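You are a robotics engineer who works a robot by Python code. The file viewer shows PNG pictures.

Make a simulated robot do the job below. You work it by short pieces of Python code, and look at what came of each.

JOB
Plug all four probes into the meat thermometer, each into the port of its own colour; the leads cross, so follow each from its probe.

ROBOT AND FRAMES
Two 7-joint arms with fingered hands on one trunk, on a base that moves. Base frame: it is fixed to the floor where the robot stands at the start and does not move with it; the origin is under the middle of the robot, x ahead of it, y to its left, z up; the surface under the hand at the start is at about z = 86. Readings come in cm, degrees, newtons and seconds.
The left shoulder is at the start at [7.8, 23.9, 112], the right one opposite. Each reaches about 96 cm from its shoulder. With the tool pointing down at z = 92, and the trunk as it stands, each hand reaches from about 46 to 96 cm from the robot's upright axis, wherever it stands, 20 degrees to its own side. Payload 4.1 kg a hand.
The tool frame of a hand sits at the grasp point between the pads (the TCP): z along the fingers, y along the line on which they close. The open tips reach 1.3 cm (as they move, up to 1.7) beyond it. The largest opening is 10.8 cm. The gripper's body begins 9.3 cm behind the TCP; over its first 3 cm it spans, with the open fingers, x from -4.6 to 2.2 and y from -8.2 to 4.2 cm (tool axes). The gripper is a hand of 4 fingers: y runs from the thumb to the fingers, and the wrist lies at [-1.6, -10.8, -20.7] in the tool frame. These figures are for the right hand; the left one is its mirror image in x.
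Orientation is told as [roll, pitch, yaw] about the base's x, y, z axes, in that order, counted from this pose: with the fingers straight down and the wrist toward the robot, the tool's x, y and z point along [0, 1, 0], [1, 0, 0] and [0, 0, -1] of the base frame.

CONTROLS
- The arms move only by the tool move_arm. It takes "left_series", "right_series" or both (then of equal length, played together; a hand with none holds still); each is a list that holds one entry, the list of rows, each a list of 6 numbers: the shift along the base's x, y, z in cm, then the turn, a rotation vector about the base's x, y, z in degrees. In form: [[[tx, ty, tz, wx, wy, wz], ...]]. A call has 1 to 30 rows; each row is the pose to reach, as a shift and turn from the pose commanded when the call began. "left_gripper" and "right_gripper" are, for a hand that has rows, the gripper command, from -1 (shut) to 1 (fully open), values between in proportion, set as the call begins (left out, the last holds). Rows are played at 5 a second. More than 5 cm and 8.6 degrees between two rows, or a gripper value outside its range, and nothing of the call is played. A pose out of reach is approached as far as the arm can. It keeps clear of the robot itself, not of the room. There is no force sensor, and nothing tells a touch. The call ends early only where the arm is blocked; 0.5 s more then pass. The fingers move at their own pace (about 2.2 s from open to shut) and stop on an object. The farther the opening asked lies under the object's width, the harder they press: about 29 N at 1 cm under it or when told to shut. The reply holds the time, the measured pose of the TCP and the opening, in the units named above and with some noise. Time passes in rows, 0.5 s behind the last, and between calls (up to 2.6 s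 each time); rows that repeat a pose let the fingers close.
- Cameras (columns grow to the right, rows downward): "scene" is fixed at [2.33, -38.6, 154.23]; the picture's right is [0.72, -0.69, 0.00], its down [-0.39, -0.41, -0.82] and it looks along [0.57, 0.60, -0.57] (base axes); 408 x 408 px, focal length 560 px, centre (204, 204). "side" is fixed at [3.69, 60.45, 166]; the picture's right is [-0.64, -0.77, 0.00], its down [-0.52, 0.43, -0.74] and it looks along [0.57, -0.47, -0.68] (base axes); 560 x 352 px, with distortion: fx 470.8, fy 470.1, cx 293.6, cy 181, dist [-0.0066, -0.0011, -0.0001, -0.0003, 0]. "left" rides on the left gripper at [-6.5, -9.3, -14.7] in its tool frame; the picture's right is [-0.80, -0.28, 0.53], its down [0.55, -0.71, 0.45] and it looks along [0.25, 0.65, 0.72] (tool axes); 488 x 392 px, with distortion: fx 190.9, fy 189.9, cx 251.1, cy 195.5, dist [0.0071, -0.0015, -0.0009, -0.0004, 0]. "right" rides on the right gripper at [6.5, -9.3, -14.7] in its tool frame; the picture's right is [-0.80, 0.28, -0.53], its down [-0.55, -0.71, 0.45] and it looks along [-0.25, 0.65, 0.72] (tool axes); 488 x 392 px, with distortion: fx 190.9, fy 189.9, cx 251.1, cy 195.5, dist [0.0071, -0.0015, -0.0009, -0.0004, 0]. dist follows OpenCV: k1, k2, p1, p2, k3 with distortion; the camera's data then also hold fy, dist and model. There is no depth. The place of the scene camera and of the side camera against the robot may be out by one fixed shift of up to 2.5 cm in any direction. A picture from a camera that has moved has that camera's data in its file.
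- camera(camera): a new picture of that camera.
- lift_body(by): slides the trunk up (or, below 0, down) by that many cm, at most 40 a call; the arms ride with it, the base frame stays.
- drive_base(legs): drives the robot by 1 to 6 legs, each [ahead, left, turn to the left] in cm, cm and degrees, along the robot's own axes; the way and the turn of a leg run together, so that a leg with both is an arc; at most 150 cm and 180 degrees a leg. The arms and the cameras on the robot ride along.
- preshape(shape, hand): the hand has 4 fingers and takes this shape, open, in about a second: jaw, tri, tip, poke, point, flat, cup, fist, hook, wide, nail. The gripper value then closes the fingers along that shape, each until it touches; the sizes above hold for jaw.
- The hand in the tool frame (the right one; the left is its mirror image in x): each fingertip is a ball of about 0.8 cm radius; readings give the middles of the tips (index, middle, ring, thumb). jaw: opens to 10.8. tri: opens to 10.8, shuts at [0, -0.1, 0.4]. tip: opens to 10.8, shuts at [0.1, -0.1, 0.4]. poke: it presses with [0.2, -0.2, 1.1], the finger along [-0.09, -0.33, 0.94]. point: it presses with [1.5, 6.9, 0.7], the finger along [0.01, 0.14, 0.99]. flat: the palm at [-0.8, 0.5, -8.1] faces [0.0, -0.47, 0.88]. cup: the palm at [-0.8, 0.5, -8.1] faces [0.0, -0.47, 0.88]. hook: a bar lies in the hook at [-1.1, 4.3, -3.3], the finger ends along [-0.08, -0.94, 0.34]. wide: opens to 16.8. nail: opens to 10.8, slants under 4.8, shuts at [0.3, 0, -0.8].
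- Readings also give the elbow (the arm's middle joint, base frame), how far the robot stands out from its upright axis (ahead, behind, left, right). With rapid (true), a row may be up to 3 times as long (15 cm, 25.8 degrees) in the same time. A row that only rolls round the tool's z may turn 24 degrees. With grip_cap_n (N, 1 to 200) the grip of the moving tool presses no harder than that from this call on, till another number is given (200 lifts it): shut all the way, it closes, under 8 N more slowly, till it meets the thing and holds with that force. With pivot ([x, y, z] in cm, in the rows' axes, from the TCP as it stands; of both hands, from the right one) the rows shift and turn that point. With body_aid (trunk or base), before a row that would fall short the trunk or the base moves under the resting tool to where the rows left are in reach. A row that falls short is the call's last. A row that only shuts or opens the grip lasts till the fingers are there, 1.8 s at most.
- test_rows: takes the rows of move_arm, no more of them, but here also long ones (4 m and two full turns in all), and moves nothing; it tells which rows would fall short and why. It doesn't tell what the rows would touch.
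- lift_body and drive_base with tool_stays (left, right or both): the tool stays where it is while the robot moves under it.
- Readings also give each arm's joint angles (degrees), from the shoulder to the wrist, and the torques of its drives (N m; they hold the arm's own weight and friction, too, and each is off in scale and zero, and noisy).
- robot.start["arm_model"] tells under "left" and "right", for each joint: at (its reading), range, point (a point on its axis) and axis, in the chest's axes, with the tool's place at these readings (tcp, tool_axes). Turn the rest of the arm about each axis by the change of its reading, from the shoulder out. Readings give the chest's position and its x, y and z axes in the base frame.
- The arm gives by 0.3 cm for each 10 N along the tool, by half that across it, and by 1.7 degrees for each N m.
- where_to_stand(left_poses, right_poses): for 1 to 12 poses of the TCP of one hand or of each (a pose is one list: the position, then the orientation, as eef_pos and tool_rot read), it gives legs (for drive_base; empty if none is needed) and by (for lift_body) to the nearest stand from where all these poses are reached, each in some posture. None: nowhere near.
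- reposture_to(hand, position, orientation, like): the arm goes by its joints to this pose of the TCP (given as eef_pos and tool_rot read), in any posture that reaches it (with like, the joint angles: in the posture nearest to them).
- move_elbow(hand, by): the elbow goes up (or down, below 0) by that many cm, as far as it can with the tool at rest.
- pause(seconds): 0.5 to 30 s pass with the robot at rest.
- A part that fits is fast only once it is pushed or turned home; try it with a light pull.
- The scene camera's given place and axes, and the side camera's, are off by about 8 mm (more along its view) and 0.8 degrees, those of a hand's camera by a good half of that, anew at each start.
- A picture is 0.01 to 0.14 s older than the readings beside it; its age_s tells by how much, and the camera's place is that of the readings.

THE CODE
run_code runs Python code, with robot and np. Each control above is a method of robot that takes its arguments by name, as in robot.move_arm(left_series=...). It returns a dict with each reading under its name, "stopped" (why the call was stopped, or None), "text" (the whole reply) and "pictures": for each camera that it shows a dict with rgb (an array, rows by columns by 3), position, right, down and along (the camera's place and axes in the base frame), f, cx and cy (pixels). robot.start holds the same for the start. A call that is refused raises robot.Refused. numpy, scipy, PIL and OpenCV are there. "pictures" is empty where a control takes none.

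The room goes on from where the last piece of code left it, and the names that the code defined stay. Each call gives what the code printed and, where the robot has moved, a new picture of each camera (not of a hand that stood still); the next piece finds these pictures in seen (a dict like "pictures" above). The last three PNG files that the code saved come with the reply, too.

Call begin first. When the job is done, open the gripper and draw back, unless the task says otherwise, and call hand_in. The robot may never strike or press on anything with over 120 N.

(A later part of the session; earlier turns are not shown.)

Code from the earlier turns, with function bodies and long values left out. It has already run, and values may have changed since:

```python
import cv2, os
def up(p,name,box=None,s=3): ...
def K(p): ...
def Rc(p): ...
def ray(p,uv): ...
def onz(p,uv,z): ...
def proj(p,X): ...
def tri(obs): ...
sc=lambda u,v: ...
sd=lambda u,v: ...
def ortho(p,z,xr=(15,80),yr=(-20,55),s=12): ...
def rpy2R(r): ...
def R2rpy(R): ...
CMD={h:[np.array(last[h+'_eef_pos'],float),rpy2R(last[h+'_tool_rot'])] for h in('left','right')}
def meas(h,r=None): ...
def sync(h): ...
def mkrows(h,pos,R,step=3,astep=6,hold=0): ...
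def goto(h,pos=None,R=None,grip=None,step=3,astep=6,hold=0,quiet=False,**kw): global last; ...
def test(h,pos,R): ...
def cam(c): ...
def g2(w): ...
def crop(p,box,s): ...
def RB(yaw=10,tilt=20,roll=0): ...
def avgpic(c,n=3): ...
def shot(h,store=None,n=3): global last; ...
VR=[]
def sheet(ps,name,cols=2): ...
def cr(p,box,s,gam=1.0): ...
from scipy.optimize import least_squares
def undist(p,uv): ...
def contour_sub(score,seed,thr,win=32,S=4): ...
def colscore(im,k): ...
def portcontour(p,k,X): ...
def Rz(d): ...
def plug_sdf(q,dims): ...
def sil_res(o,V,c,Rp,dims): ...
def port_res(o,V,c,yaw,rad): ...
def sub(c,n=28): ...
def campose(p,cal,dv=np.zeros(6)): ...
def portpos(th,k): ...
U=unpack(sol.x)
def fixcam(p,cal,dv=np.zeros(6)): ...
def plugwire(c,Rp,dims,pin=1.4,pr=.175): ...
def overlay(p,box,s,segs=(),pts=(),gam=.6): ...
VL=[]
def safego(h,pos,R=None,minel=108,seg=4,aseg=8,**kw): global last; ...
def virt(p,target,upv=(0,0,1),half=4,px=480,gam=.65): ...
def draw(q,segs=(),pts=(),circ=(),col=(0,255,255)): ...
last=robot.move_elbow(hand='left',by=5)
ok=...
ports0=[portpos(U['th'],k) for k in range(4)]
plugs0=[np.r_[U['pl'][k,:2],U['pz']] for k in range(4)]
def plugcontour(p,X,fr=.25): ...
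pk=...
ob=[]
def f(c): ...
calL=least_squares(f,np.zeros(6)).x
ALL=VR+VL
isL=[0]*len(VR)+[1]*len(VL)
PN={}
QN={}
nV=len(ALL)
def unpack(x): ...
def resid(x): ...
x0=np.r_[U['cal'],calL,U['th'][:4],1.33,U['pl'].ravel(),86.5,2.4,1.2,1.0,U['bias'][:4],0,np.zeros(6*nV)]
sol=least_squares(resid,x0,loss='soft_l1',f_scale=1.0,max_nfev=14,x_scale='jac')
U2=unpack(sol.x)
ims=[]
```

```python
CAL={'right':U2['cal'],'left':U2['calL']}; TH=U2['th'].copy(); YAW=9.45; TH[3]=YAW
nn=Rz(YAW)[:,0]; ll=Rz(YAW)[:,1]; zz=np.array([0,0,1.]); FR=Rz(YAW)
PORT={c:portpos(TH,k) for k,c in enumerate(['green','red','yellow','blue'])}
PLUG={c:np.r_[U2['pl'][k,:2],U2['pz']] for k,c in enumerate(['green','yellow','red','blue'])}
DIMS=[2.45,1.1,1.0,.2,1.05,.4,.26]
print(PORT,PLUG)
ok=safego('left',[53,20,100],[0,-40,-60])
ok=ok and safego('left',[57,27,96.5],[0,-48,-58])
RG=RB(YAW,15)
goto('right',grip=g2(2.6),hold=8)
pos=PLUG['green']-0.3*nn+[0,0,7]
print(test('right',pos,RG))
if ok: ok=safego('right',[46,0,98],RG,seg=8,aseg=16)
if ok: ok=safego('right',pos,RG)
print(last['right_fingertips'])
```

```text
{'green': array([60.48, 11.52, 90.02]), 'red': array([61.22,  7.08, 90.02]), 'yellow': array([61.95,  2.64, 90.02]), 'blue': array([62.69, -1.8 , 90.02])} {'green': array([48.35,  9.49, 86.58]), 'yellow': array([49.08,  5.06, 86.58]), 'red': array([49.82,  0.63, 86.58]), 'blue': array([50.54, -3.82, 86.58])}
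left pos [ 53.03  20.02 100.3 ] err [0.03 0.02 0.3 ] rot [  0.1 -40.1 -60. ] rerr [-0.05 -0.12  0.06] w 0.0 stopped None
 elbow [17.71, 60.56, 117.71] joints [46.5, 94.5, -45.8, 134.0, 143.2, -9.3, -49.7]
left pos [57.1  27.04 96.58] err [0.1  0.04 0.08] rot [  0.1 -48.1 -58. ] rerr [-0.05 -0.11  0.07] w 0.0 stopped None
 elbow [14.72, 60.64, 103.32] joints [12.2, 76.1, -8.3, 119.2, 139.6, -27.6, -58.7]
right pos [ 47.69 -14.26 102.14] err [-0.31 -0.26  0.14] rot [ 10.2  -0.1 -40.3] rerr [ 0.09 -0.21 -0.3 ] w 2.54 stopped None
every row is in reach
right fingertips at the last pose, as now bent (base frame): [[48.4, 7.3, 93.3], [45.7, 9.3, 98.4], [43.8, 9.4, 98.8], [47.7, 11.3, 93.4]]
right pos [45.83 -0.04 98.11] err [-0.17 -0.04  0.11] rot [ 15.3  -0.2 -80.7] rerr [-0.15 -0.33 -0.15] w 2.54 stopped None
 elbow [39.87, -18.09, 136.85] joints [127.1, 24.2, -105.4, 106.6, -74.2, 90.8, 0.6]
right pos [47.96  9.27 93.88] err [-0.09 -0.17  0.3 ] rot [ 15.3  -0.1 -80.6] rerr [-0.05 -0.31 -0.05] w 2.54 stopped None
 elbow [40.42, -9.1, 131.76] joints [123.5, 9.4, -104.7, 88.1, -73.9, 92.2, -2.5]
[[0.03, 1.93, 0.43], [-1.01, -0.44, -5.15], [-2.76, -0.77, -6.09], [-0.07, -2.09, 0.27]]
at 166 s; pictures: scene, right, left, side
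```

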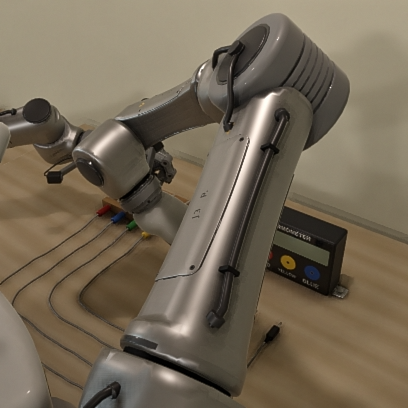

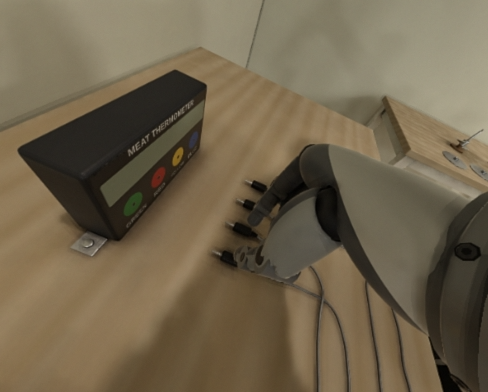

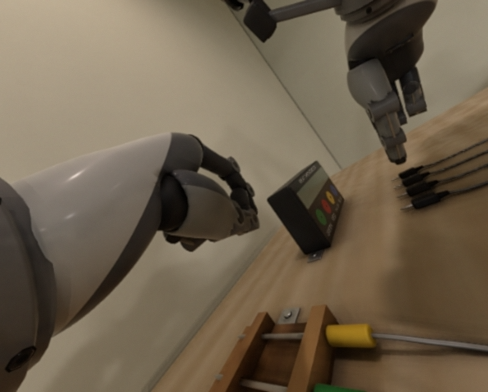

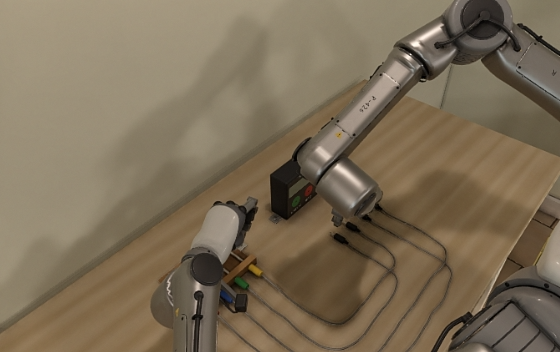

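```python
last=robot.move_elbow(hand='left',by=9); print(last['left_elbow'])
CMD['right'][0]=CMD['right'][0]+np.array([-.17,-.13,.15])
def both(n=2):
    global last
    last=robot.pause(seconds=0.5)
    out={}
    for h in('right','left'):
        p=avgpic(h,n+1); p['tp'],p['tR']=meas('right'); p['tips']=np.array(last['right_fingertips']); p['raw']=dict(p)
        out[h]=fixcam(p,CAL[h])
    return out
def show(B,target,name='a.png',half=4,plug=None,tips=True,pts=(),px=640):
    ims=[]
    for h in('right','left'):
        p=B[h]; q=virt(p,target,half=half,px=px)
        if tips: draw(q,circ=[(p['tp']+p['tR']@p['tips'][j],.8) for j in(0,3)])
        if plug is not None: draw(q,plugwire(plug[0],plug[1],DIMS),col=(255,255,0))
        draw(q,pts=pts); ims.append(q)
    sheet(ims,name); return ims
def grasp_tcp(c,yaw,tilt=15,back=0.3,h=0.33):
    R=RB(yaw,tilt); n=Rz(yaw)[:,0]
    return c-back*n+[0,0,h]-R@np.array([0.02,-0.05,0.37]),R
gp,RG=grasp_tcp(PLUG['green'],9.3); print(gp)
goto('right',gp+[0,0,1.5],RG,step=1.5,hold=3,grip=g2(2.3))
B=both(); show(B,PLUG['green']+[0,0,.8],plug=(PLUG['green'],Rz(9.3)))
```

```text
[16.05, 61.32, 108.79]
[47.95  9.38 87.26]
right pos [48.    9.4  88.76] err [ 0.05  0.02 -0.  ] rot [ 15.3  -0.1 -80.6] rerr [-0.05 -0.31  0.1 ] w 2.37 stopped None
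at 170 s; pictures: scene, right, side, a.png
```

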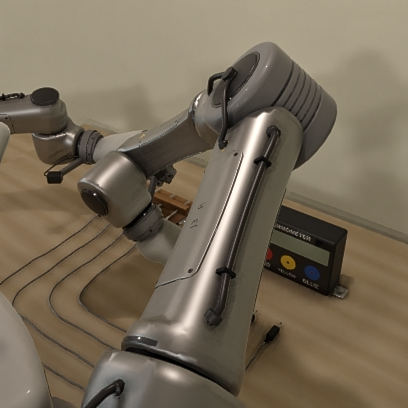

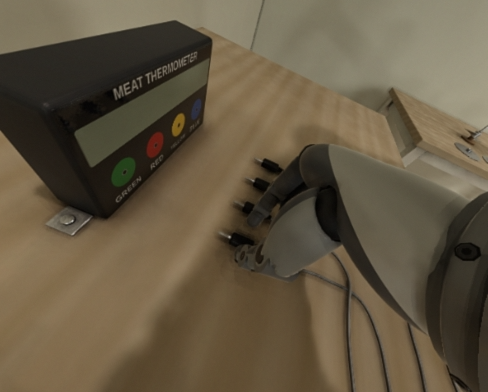

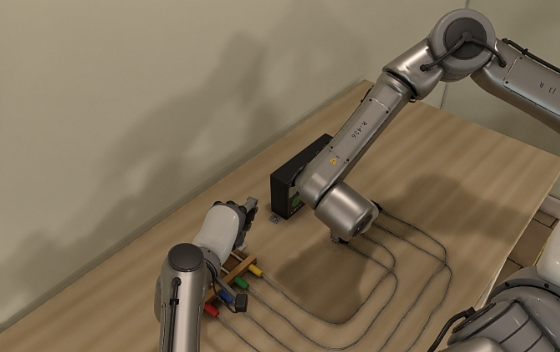

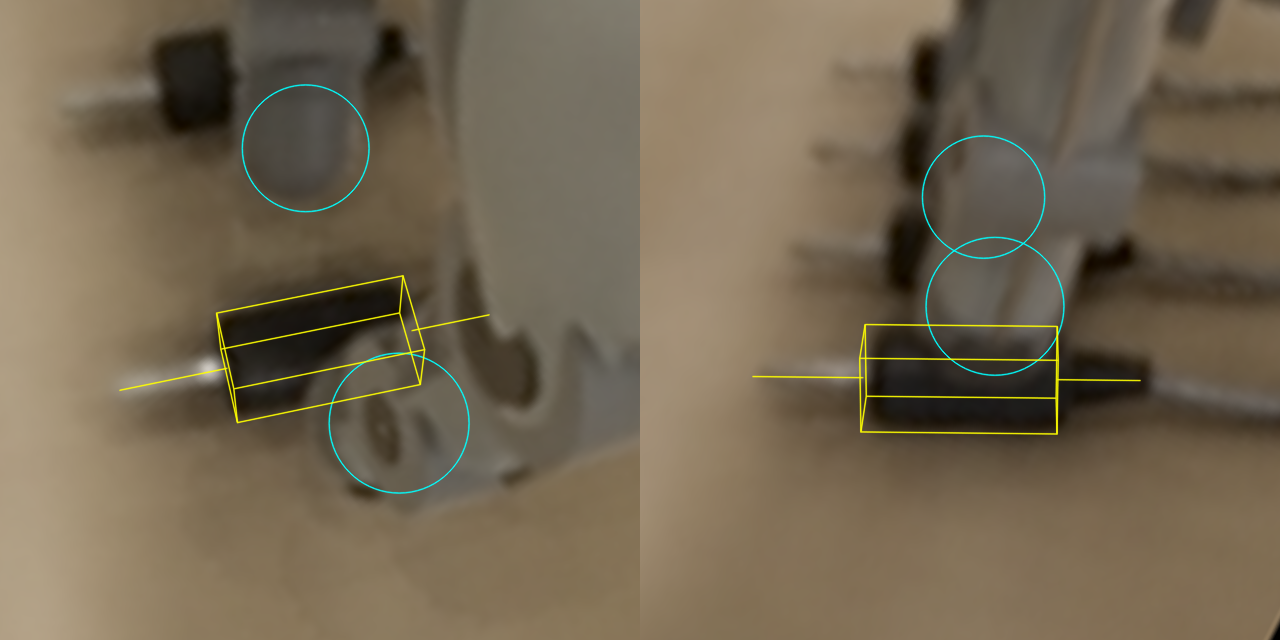

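```python
def st(): 
    p,R=meas('right'); t=np.array(last['right_fingertips'])
    print('  z',p[2],'err',(p-CMD['right'][0])@FR,'tq',last['right_joint torques'],'tips',t[0],t[3],'w',last['right_gripper_width'])
for dz in(0.6,0.3,0.15,0.0,-0.12,-0.24):
    goto('right',gp+[0,0,dz],RG,step=.5,hold=2,quiet=True); print(dz,end=''); st()
B=both(); show(B,PLUG['green']+[0,0,.8],plug=(PLUG['green'],Rz(9.3)))
```

```text
0.6  z 87.83 err [ 0.06 -0.17 -0.03] tq [18.23, 11.86, 5.68, -2.96, 0.45, 0.63, -0.32] tips [-0.02  1.89  0.44] [-0.19 -2.07  0.33] w 2.37
0.3  z 87.54 err [ 0.11 -0.14 -0.02] tq [18.26, 11.39, 5.64, -2.07, 0.44, 0.59, -0.27] tips [-0.02  1.89  0.44] [-0.19 -2.07  0.33] w 2.37
0.15  z 87.38 err [ 0.16 -0.09 -0.03] tq [18.77, 11.1, 6.4, -2.42, 0.42, 0.61, -0.24] tips [-0.02  1.89  0.44] [-0.19 -2.07  0.33] w 2.37
0.0  z 87.27 err [0.13 0.   0.01] tq [16.56, 10.04, 4.83, -1.37, 0.62, 0.46, -0.41] tips [-0.02  1.89  0.44] [-0.19 -2.07  0.33] w 2.42
-0.12  z 87.29 err [ 0.13 -0.03  0.15] tq [15.65, 9.17, 4.37, -0.98, 0.74, 0.19, -0.47] tips [-0.02  1.89  0.44] [-0.19 -2.07  0.33] w 2.33
-0.24  z 87.28 err [ 0.13 -0.03  0.26] tq [15.57, 8.67, 4.27, -1.49, 0.83, 0.2, -0.48] tips [-0.02  1.89  0.44] [-0.19 -2.07  0.33] w 2.37
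at 177 s; pictures: scene, right, side, a.png
```

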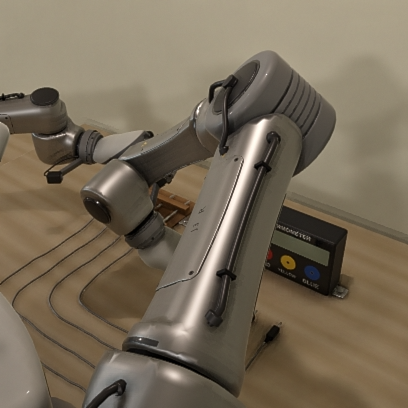

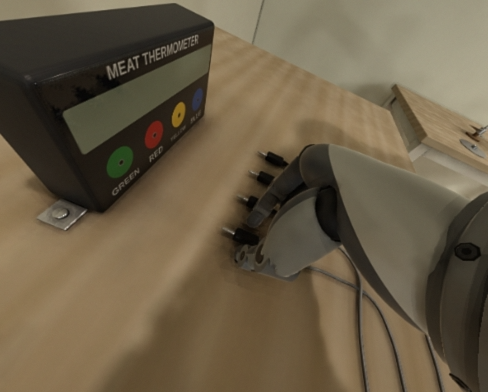

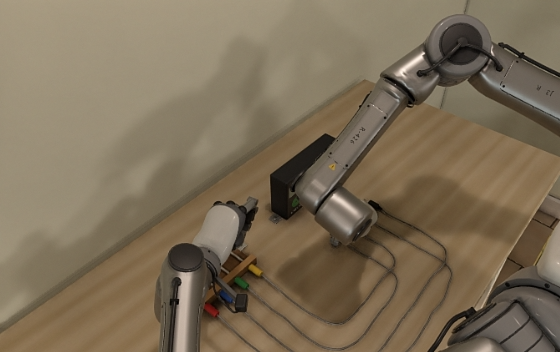

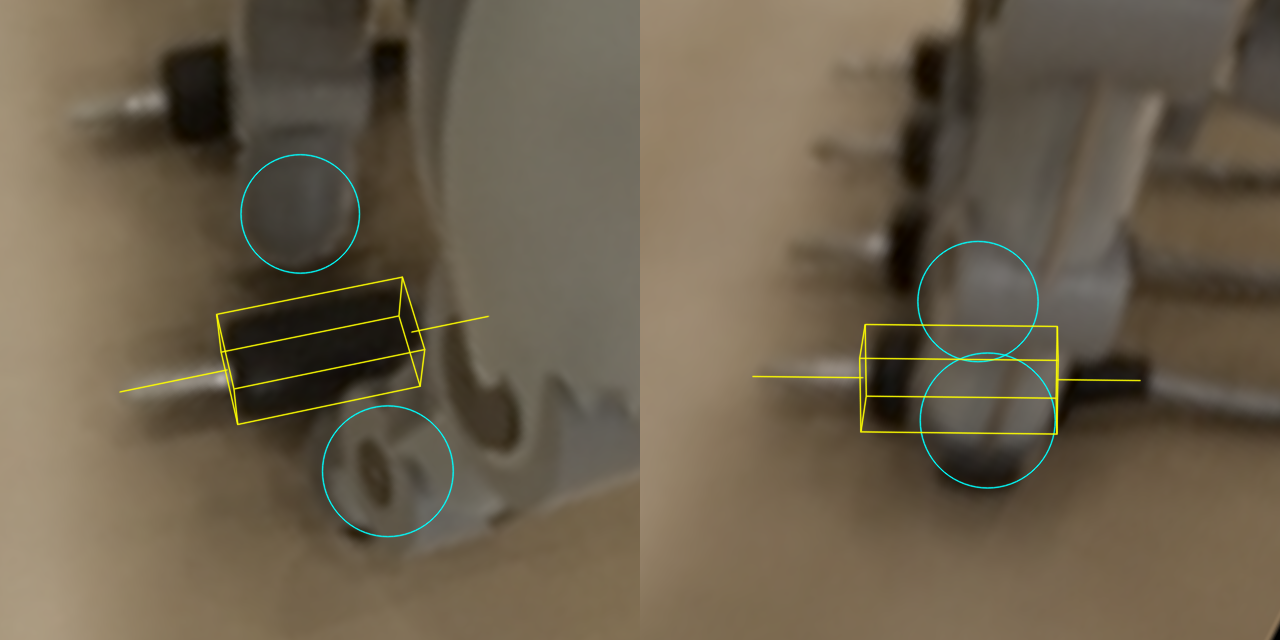

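```python
goto('right',gp+[0,0,0.0]-0.08*nn,RG,step=.5,hold=2,quiet=True); st()
goto('right',grip=-1,hold=10,grip_cap_n=8,quiet=True); st()
goto('right',grip=-1,hold=5,grip_cap_n=15,quiet=True); st()
B=both(); show(B,PLUG['green']+[0,0,.8],plug=(PLUG['green'],Rz(9.3)))
```

```text
z 87.43 err [ 0.17 -0.05  0.17] tq [18.44, 10.11, 6.14, -2.84, 0.34, 0.52, -0.22] tips [-0.02  1.89  0.44] [-0.12 -2.11  0.32] w 2.32
  z 87.42 err [ 0.17 -0.05  0.16] tq [17.84, 10.73, 5.85, -2.32, 0.42, 0.58, -0.29] tips [0.09 1.23 0.36] [ 0.   -1.16  0.27] w 0.83
  z 87.42 err [ 0.17 -0.05  0.16] tq [17.98, 10.63, 5.63, -2.21, 0.48, 0.63, -0.29] tips [0.05 1.14 0.44] [ 0.08 -1.03  0.3 ] w 0.67
at 184 s; pictures: scene, right, side, a.png
```

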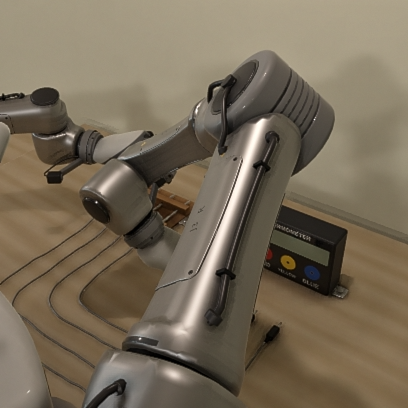

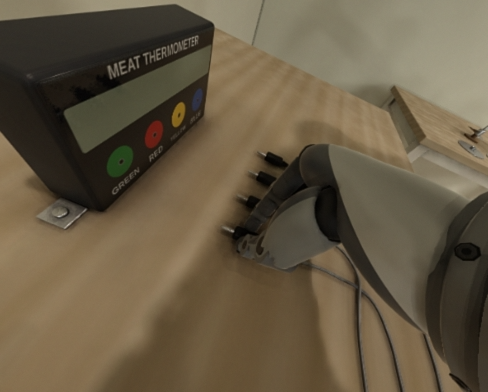

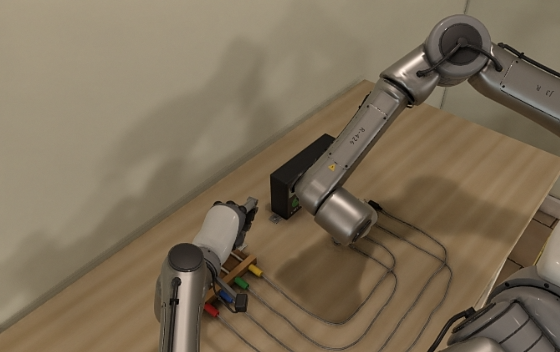

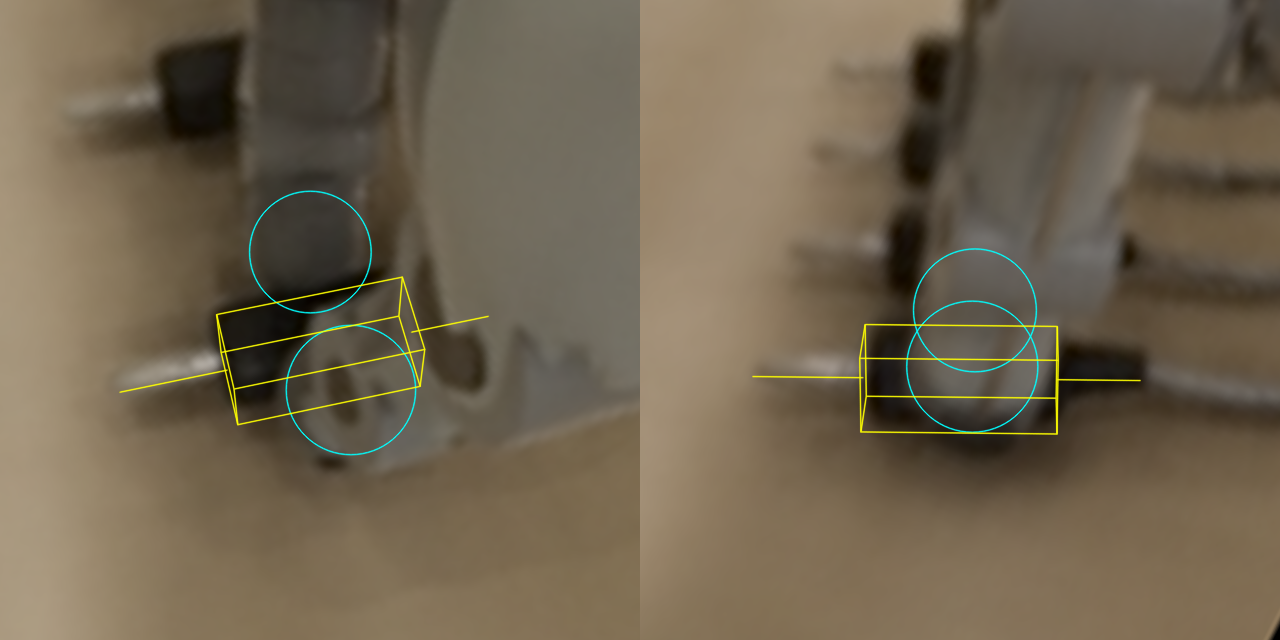

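```python
goto('right',CMD['right'][0]+[0,0,3.4],step=.6,hold=3,quiet=True); st()
B=both(); c=PLUG['green']+[0,0,3.4]; show(B,c+[0,0,.5],plug=(c,Rz(9.3)))
```

```text
z 90.81 err [ 0.14 -0.07  0.15] tq [17.81, 11.04, 5.63, -2.49, 0.49, 0.56, -0.26] tips [0.05 1.14 0.44] [ 0.08 -1.03  0.3 ] w 0.67
at 187 s; pictures: scene, right, side, a.png
```

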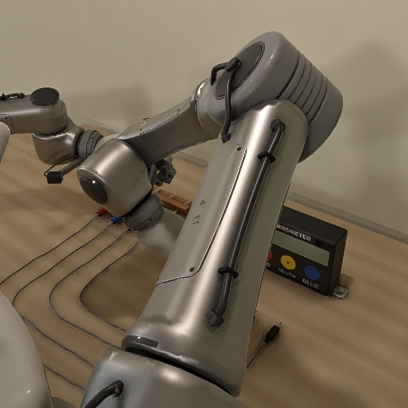

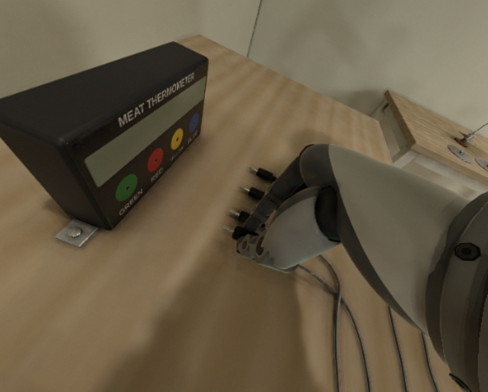

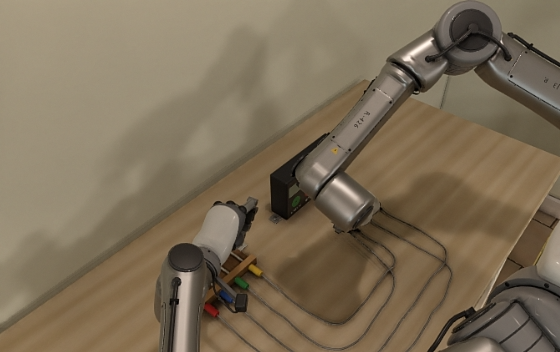

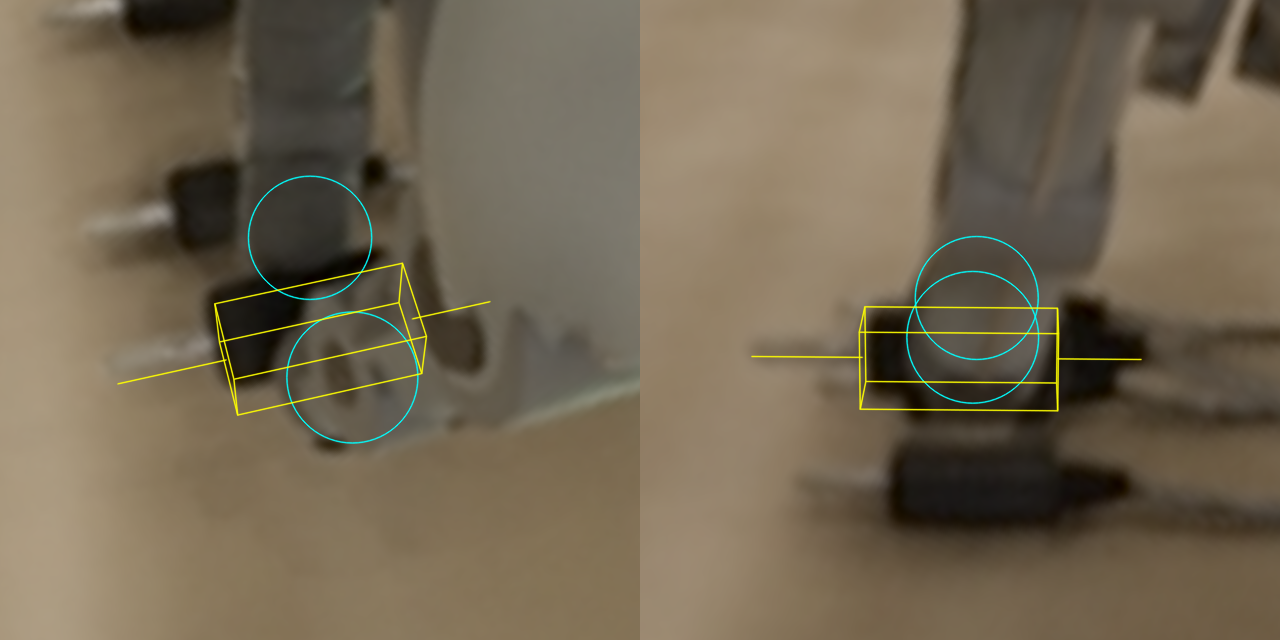

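```python
tip_now=c+2.63*nn+0.05*nn-0.15*ll
tgt=CMD['right'][0]+(PORT['green']-1.5*nn-tip_now)
print(tgt,test('right',tgt,RG))
goto('right',tgt,step=.8,hold=3); st(); print(last['left_eef_pos'])
B=both(); c=PORT['green']-(1.5+2.63)*nn; show(B,PORT['green']-1.5*nn,plug=(c,FR),pts=[PORT['green']],tips=False)
```

```text
[55.85 10.85 90.7 ] every row is in reach
right fingertips at the last pose, as now bent (base frame): [[56.3, 9.8, 90.4], [53.4, 10.6, 96.7], [51.5, 10.5, 96.8], [56.0, 11.9, 90.4]]
right pos [55.94 10.9  90.76] err [0.09 0.05 0.06] rot [ 15.3  -0.2 -81.1] rerr [-0.15 -0.33 -0.4 ] w 0.71 stopped None
  z 90.76 err [0.1  0.03 0.06] tq [20.15, 11.66, 5.77, -3.2, 0.35, 0.52, -0.15] tips [0.05 1.14 0.44] [ 0.08 -1.03  0.3 ] w 0.71
[57.1, 27.03, 96.59]
at 190 s; pictures: scene, right, side, a.png
```

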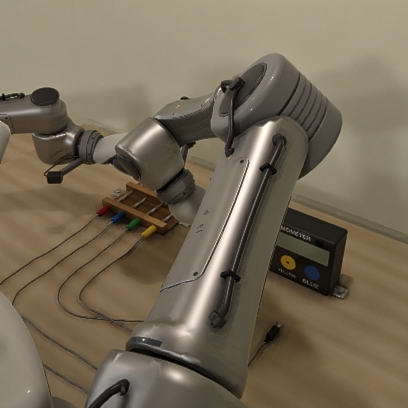

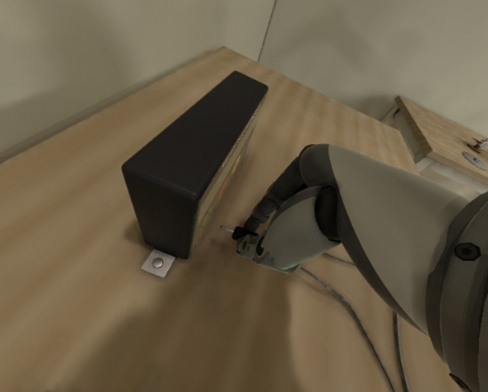

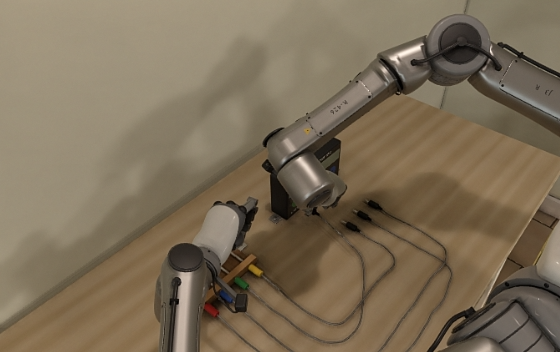

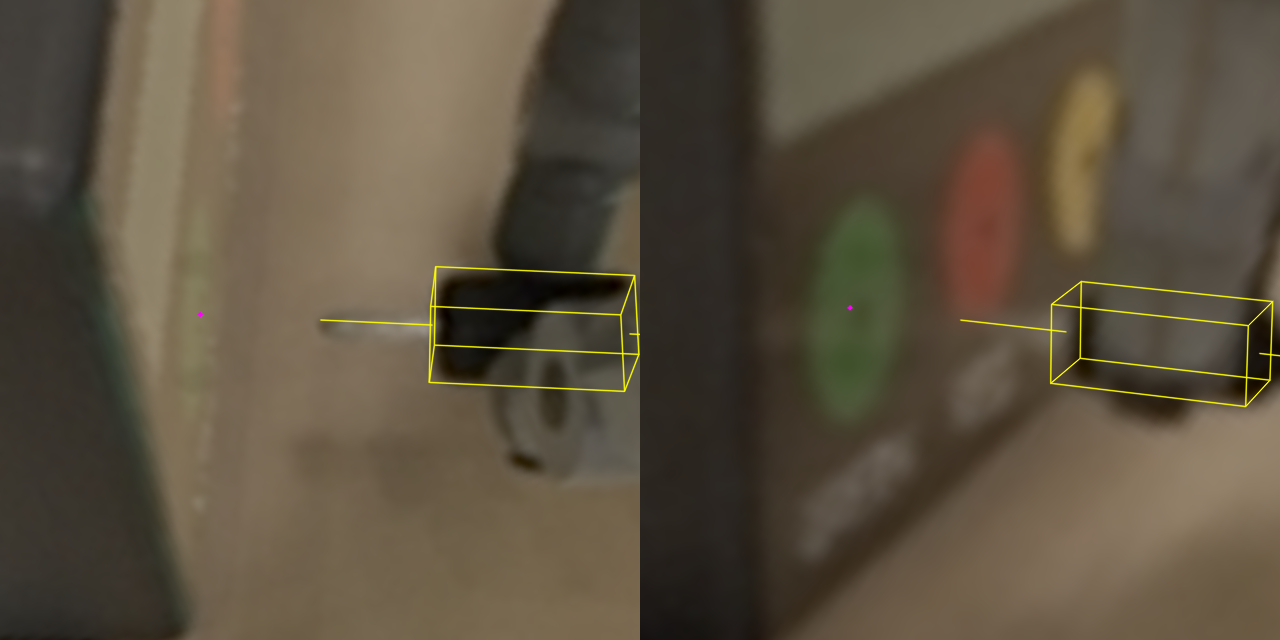

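```python
BIAS=U2['bias']; ports0=[portpos(TH,k) for k in range(4)]
def register(p,ks=(0,1,2,3)):
    obs=[]
    for k in ks:
        c=portcontour(p,k,ports0[k])
        if c is not None and len(c)>20: obs.append((k,undist(p,sub(c,40))))
    if not obs: return p
    def f(d):
        o,R=campose(p,np.zeros(6),d)
        return np.concatenate([(port_res(o,N@R.T,ports0[k],YAW,TH[5])-BIAS[k])/.5 for k,N in obs]+[d/[.1,.1,.1,.1,.1,.1]])
    s=least_squares(f,np.zeros(6),loss='soft_l1'); print('reg',[k for k,_ in obs],s.x,np.std(s.fun))
    return fixcam(p,np.zeros(6),s.x)
def strip(p,P,s0=-6.5,s1=1.5,t1=1.8,S=150):
    e=np.cross(nn,P-p['position']); e/=np.linalg.norm(e)
    if e@(zz-ll)<0: e=-e
    s=np.arange(s1,s0,-1/S); t=np.arange(t1,-t1,-1/S)
    X=P+s[None,:,None]*nn+t[:,None,None]*e
    D=(X.reshape(-1,3)-p['position'])@Rc(p); k,ds=K(p)
    x=D[:,0]/D[:,2];y=D[:,1]/D[:,2];r2=x*x+y*y; g=1+ds[0]*r2+ds[1]*r2*r2
    u=k[0,0]*(x*g+2*ds[2]*x*y+ds[3]*(r2+2*x*x))+k[0,2]; v=k[1,1]*(y*g+ds[2]*(r2+2*y*y)+2*ds[3]*x*y)+k[1,2]
    im=cv2.remap(p['rgb'].astype(np.float32),u.reshape(X.shape[:2]).astype(np.float32),v.reshape(X.shape[:2]).astype(np.float32),cv2.INTER_LANCZOS4)
    return im,s,t,e
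def showstrips(B,P,name='a.png',**kw):
    ims=[];out={}
    for h in('right','left'):
        im,s,t,e=strip(B[h],P,**kw); out[h]=(im,s,t,e); print(h,'up in strip = (n,l,z)',e@FR)
        hi=np.percentile(im,99.5); a=(np.clip(im/hi,0,1)**.7*255).astype(np.uint8).copy()
        y0=int(np.argmin(abs(t)))
        for x in range(0,a.shape[1],24): a[y0,x:x+6]=(0,255,255)
        for sv in np.arange(np.ceil(s[-1]),s[0],1.):
            x=int(np.argmin(abs(s-sv))); a[:25,x]=(255,255,0); a[-25:,x]=(255,255,0); cv2.putText(a,'%d'%sv,(x+3,22),0,.5,(255,255,0))
            if sv==0: a[y0-12:y0+12,x]=(0,255,255)
        ims.append(a)
    sheet(ims,name,1); return out
goto('right',CMD['right'][0]+1.0*nn,step=.4,hold=3); st()
B=both(5); B['left']=register(B['left'],(0,1)); S_=showstrips(B,PORT['green'])
```

```text
right pos [56.82 10.87 90.67] err [-0.02 -0.14 -0.03] rot [ 15.3  -0.2 -81.1] rerr [-0.15 -0.33 -0.4 ] w 0.71 stopped None
  z 90.67 err [-0.04 -0.14 -0.03] tq [20.27, 11.49, 5.22, -3.45, 0.28, 0.55, -0.28] tips [0.05 1.14 0.44] [ 0.08 -1.03  0.3 ] w 0.71
reg [1] [ 0.01  0.01  0.02 -0.01 -0.01 -0.  ] 0.7369014902625572
right up in strip = (n,l,z) [-0.   -0.88  0.48]
left up in strip = (n,l,z) [-0.   -0.3   0.95]
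at 193 s; pictures: scene, right, side, a.png
```

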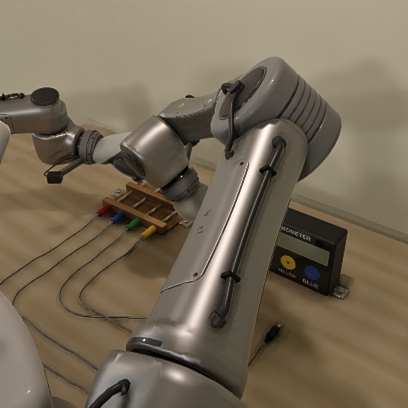

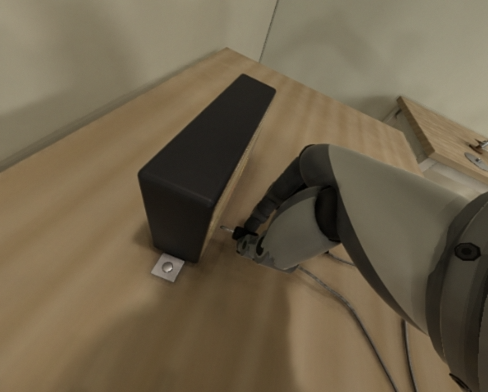

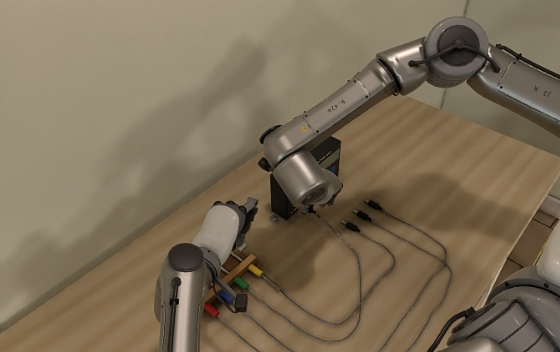

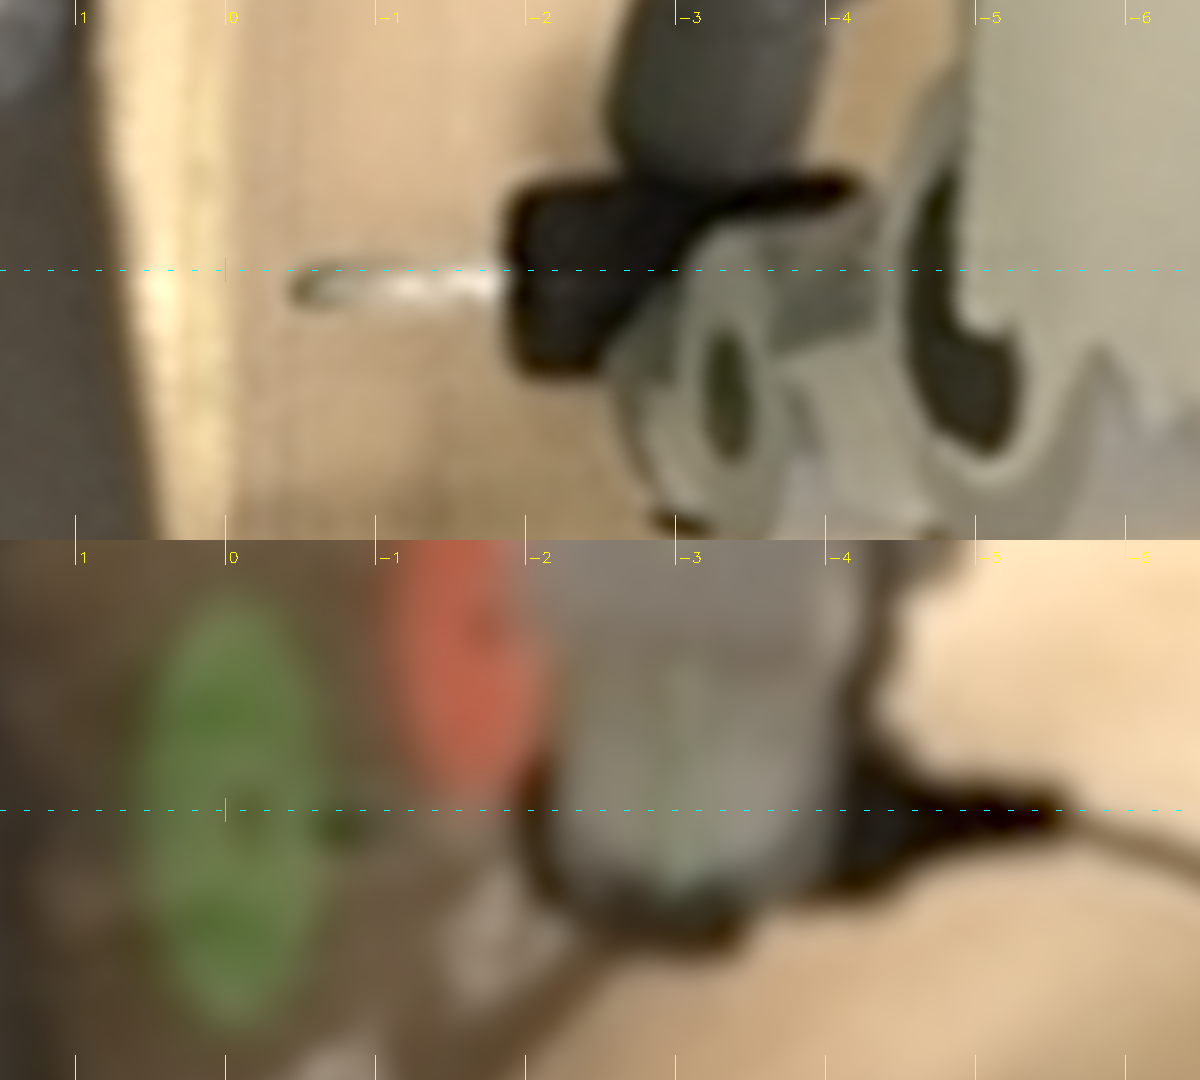

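```python
def nudge(n=0,l=0,z=0,hold=2,**kw):
    goto('right',CMD['right'][0]+FR@np.array([n,l,z]),step=.25,hold=hold,quiet=True,**kw)
    p,R=meas('right'); print('pos-port',(p-CUR)@FR,'err',(p-CMD['right'][0])@FR,'rot',last['right_tool_rot'],'tq',last['right_joint torques'],'w',last['right_gripper_width'])
CUR=PORT['green']
nudge(.15,-.08,.06)
B=both(3); B['left']=register(B['left'],(0,1)); S_=showstrips(B,CUR,'a.png')
for i in range(3): nudge(.2)
B=both(3); S_=showstrips(B,CUR,'b.png')
```

```text
pos-port [-3.59 -0.03  0.56] err [-0.07 -0.05 -0.18] rot [15.3, -0.2, -81.1] tq [20.47, 11.47, 5.77, -3.67, 0.26, 0.58, -0.32] w 0.71
reg [1] [-0.01  0.01  0.03 -0.01 -0.01 -0.02] 0.8550377713518803
right up in strip = (n,l,z) [ 0.   -0.88  0.48]
left up in strip = (n,l,z) [ 0.   -0.3   0.95]
pos-port [-3.3  -0.01  0.72] err [ 0.02 -0.03 -0.02] rot [15.3, -0.2, -81.1] tq [20.78, 10.85, 5.19, -3.69, 0.19, 0.55, -0.26] w 0.71
pos-port [-3.1  -0.12  0.7 ] err [ 0.03 -0.14 -0.04] rot [15.3, -0.2, -81.1] tq [20.65, 11.65, 5.13, -3.73, 0.25, 0.53, -0.22] w 0.71
pos-port [-2.94 -0.14  0.7 ] err [-0.01 -0.16 -0.04] rot [15.3, -0.2, -81.1] tq [20.55, 10.71, 5.24, -4.15, 0.13, 0.66, -0.22] w 0.71
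right up in strip = (n,l,z) [-0.   -0.88  0.48]
left up in strip = (n,l,z) [ 0.   -0.3   0.95]
at 197 s; pictures: scene, right, side, a.png, b.png
```

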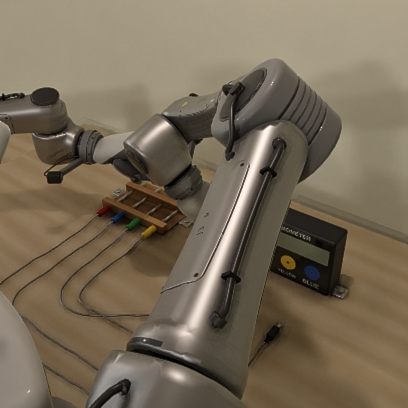

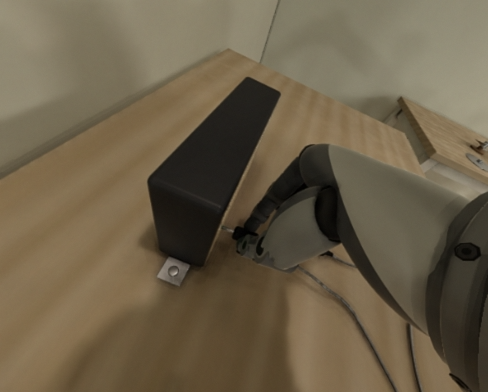

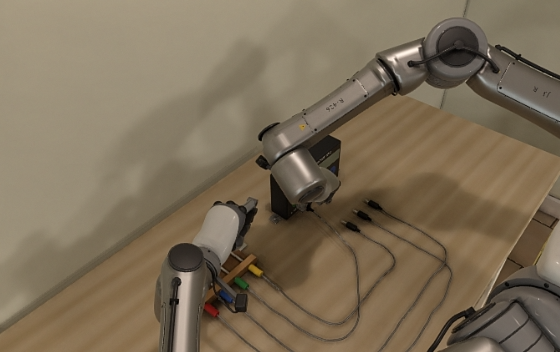

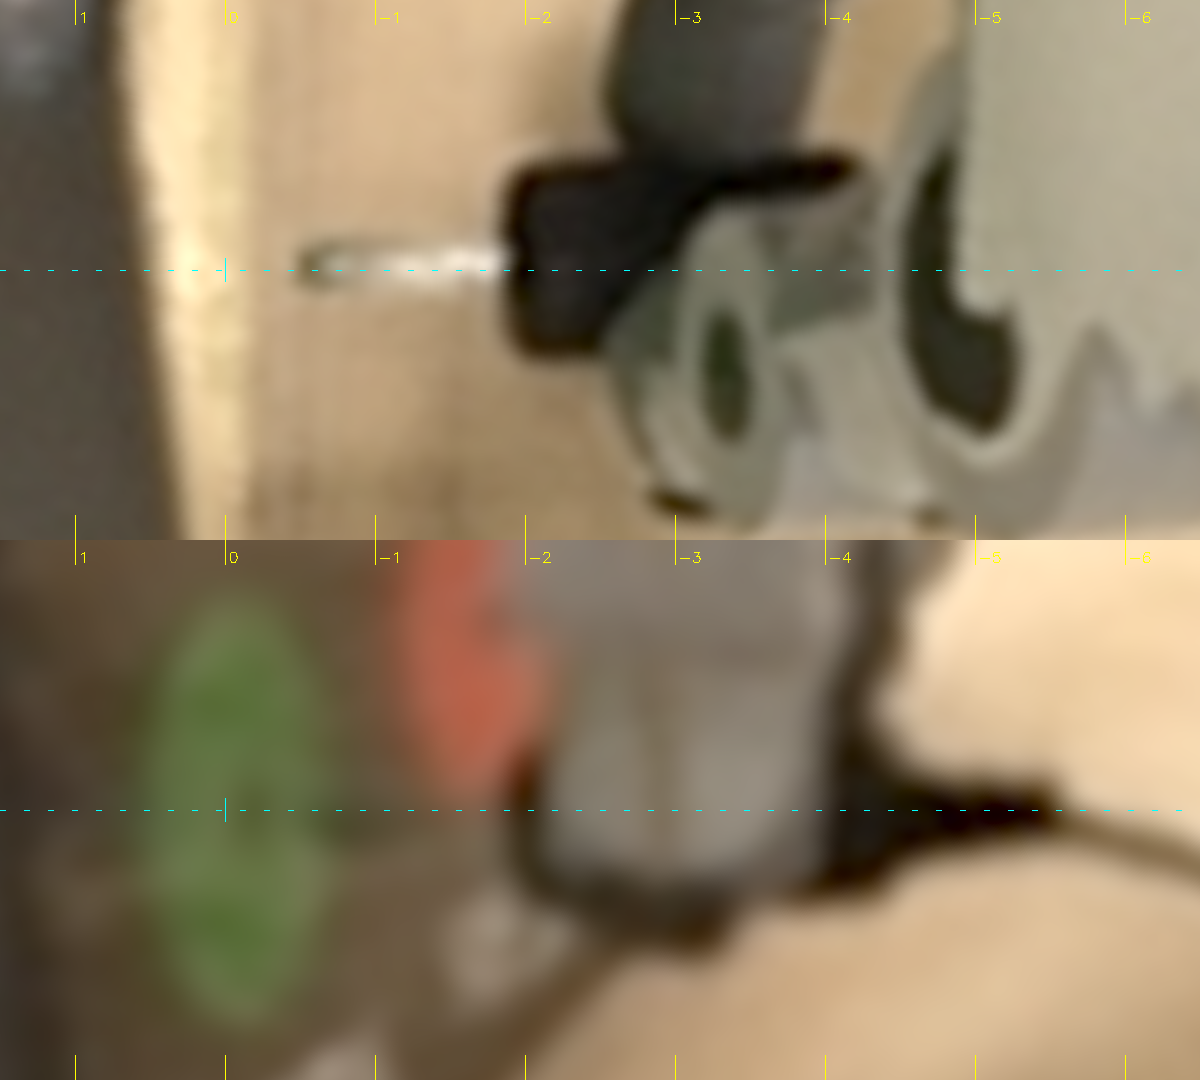

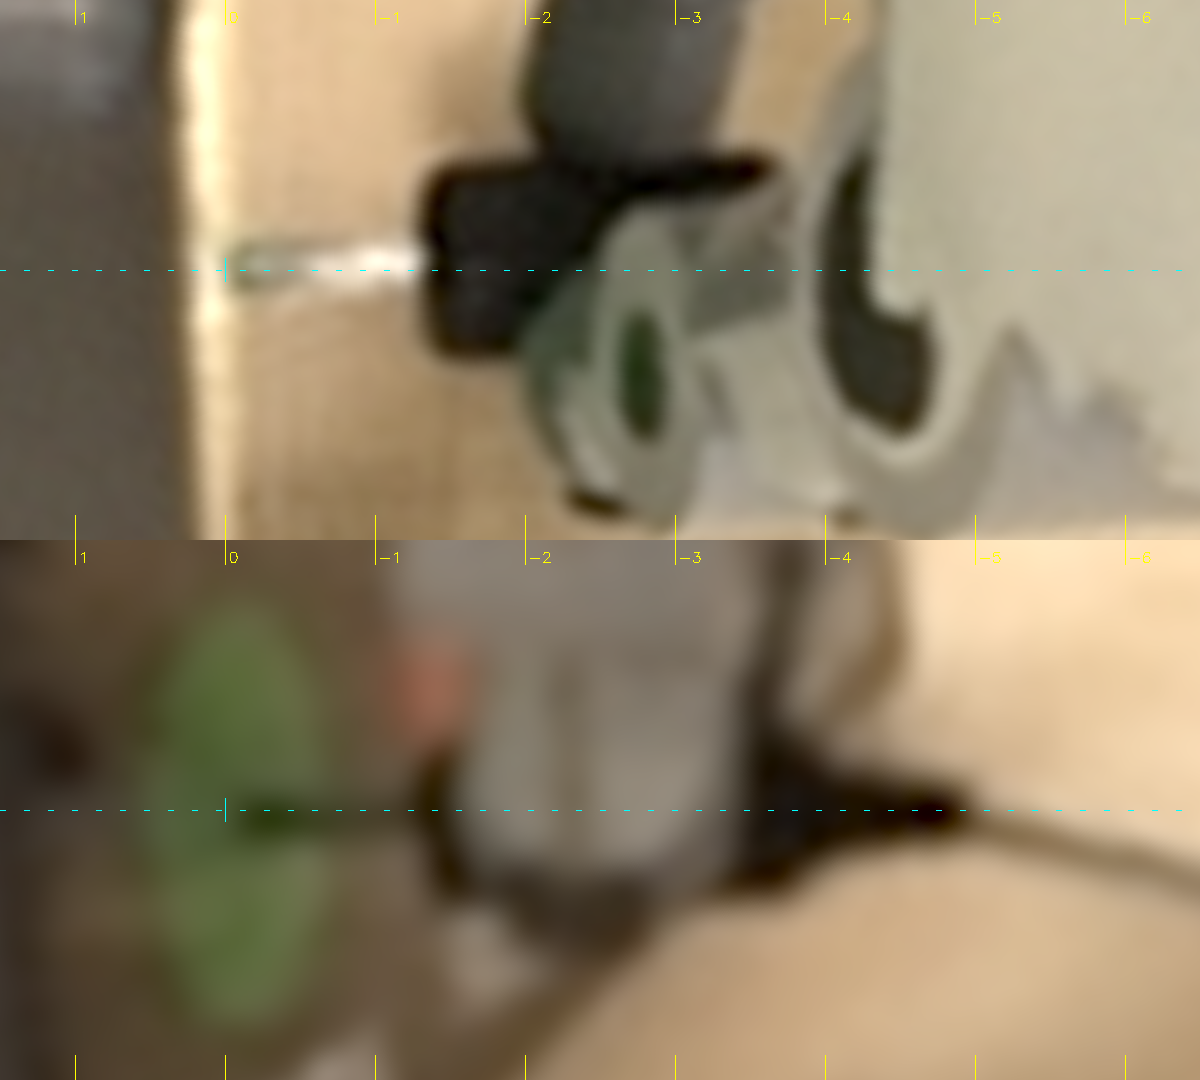

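```python
for i in range(4): nudge(.2)
B=both(3); S_=showstrips(B,CUR,'b.png')
```

```text
pos-port [-2.75 -0.04  0.79] err [-0.03 -0.06  0.05] rot [15.3, -0.2, -81.1] tq [20.26, 11.76, 5.03, -4.2, -0.08, 0.38, -0.21] w 0.71
pos-port [-2.43 -0.02  0.83] err [ 0.09 -0.04  0.09] rot [15.2, -0.2, -81.1] tq [20.44, 12.22, 4.86, -4.41, -0.63, 0.14, -0.06] w 0.71
pos-port [-2.33 -0.15  0.64] err [-0.01 -0.17 -0.1 ] rot [15.3, -0.2, -81.1] tq [20.51, 12.62, 4.59, -4.83, -0.27, 0.35, -0.2] w 0.71
pos-port [-2.18 -0.05  0.81] err [-0.05 -0.07  0.07] rot [15.3, -0.2, -81.1] tq [20.84, 12.14, 4.35, -4.49, -0.99, 0.15, -0.09] w 0.71
right up in strip = (n,l,z) [-0.   -0.88  0.48]
left up in strip = (n,l,z) [-0.   -0.3   0.95]
at 202 s; pictures: scene, right, side, b.png
```

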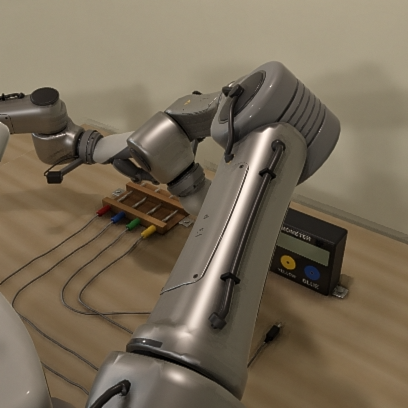

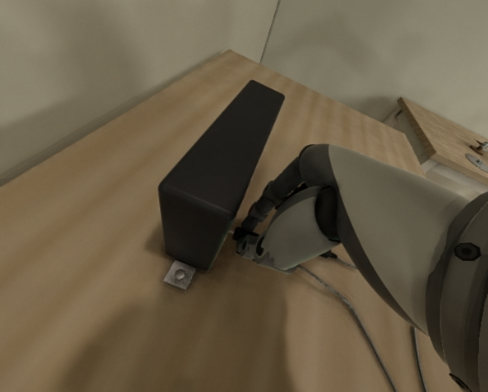

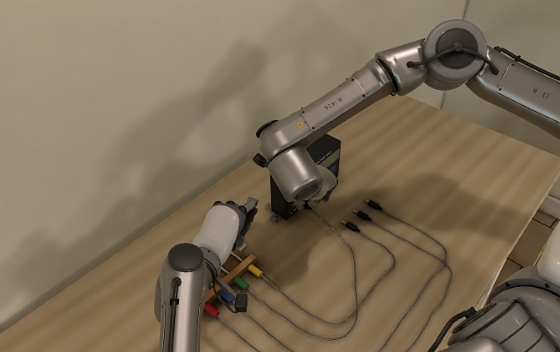

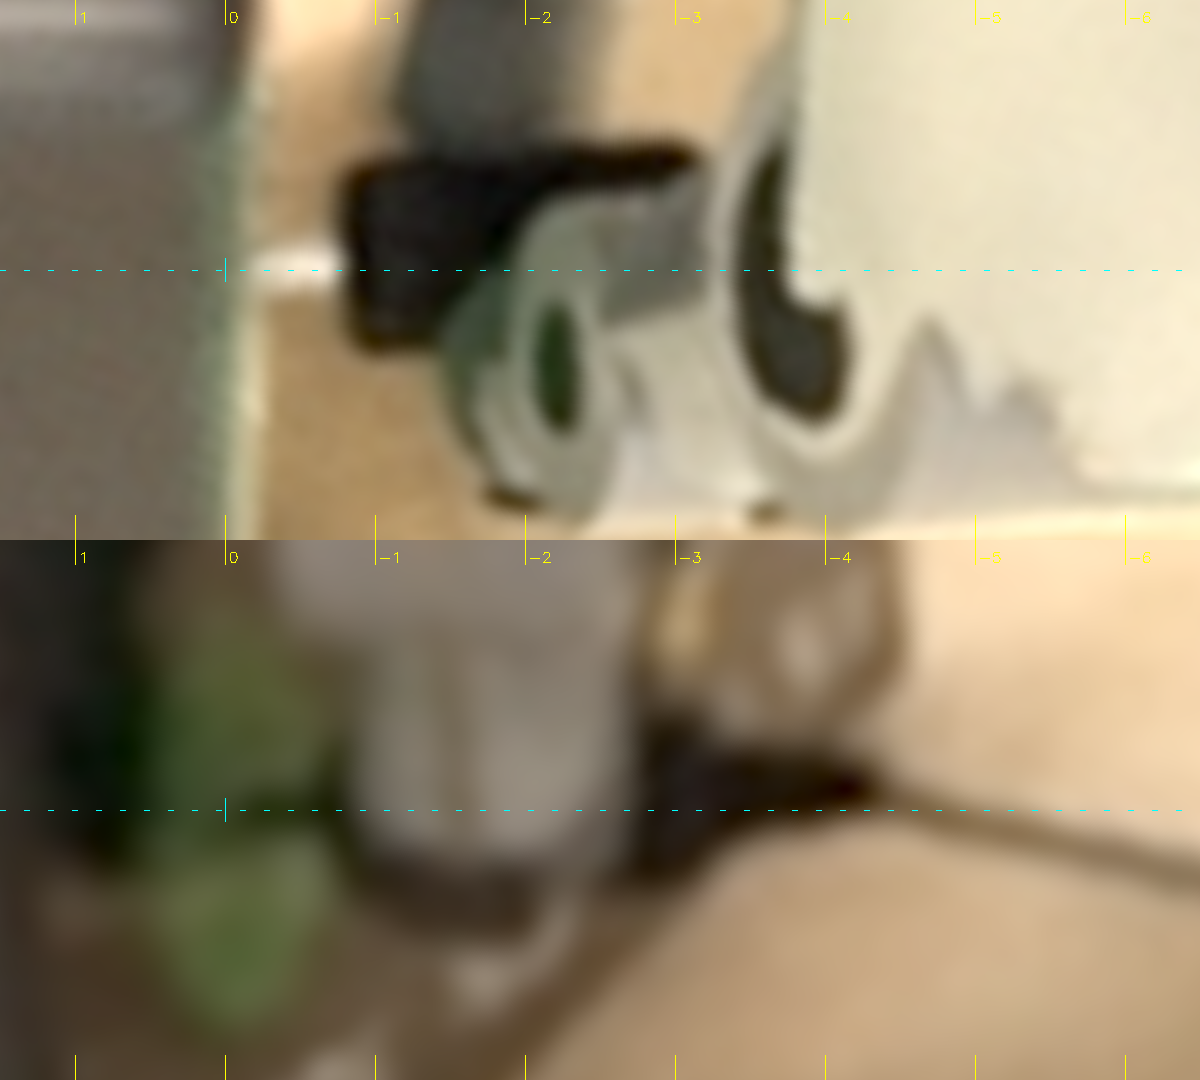

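```python
nudge(0,.04,-.08)
for i in range(3): nudge(.17)
print(last['right_fingertips'])
B=both(3); S_=showstrips(B,CUR,'b.png')
show(B,CUR-1.5*nn+[0,0,2],half=7,tips=False)
```

```text
pos-port [-2.17 -0.02  0.77] err [-0.04 -0.08  0.11] rot [15.3, -0.2, -81.0] tq [20.41, 11.41, 4.02, -4.13, -0.32, 0.65, -0.2] w 0.84
pos-port [-2.12 -0.03  0.73] err [-0.17 -0.09  0.07] rot [15.2, -0.2, -81.0] tq [20.97, 12.71, 4.24, -5.38, -1.07, 0.2, -0.1] w 0.84
pos-port [-2.   -0.01  0.62] err [-0.21 -0.07 -0.04] rot [15.2, -0.2, -80.9] tq [20.57, 13.97, 3.26, -6.47, -1.58, -0.08, 0.02] w 0.85
pos-port [-1.78  0.1   0.64] err [-0.16  0.03 -0.02] rot [15.1, -0.3, -81.1] tq [20.65, 13.31, 3.23, -6.73, -1.87, -0.53, 0.03] w 0.83
[[0.12, 0.98, 0.32], [-0.91, -0.25, -6.35], [-2.69, -0.4, -7.06], [0.0, -1.27, 0.32]]
right up in strip = (n,l,z) [ 0.   -0.87  0.49]
left up in strip = (n,l,z) [-0.   -0.3   0.95]
at 207 s; pictures: scene, right, side, b.png, a.png
```

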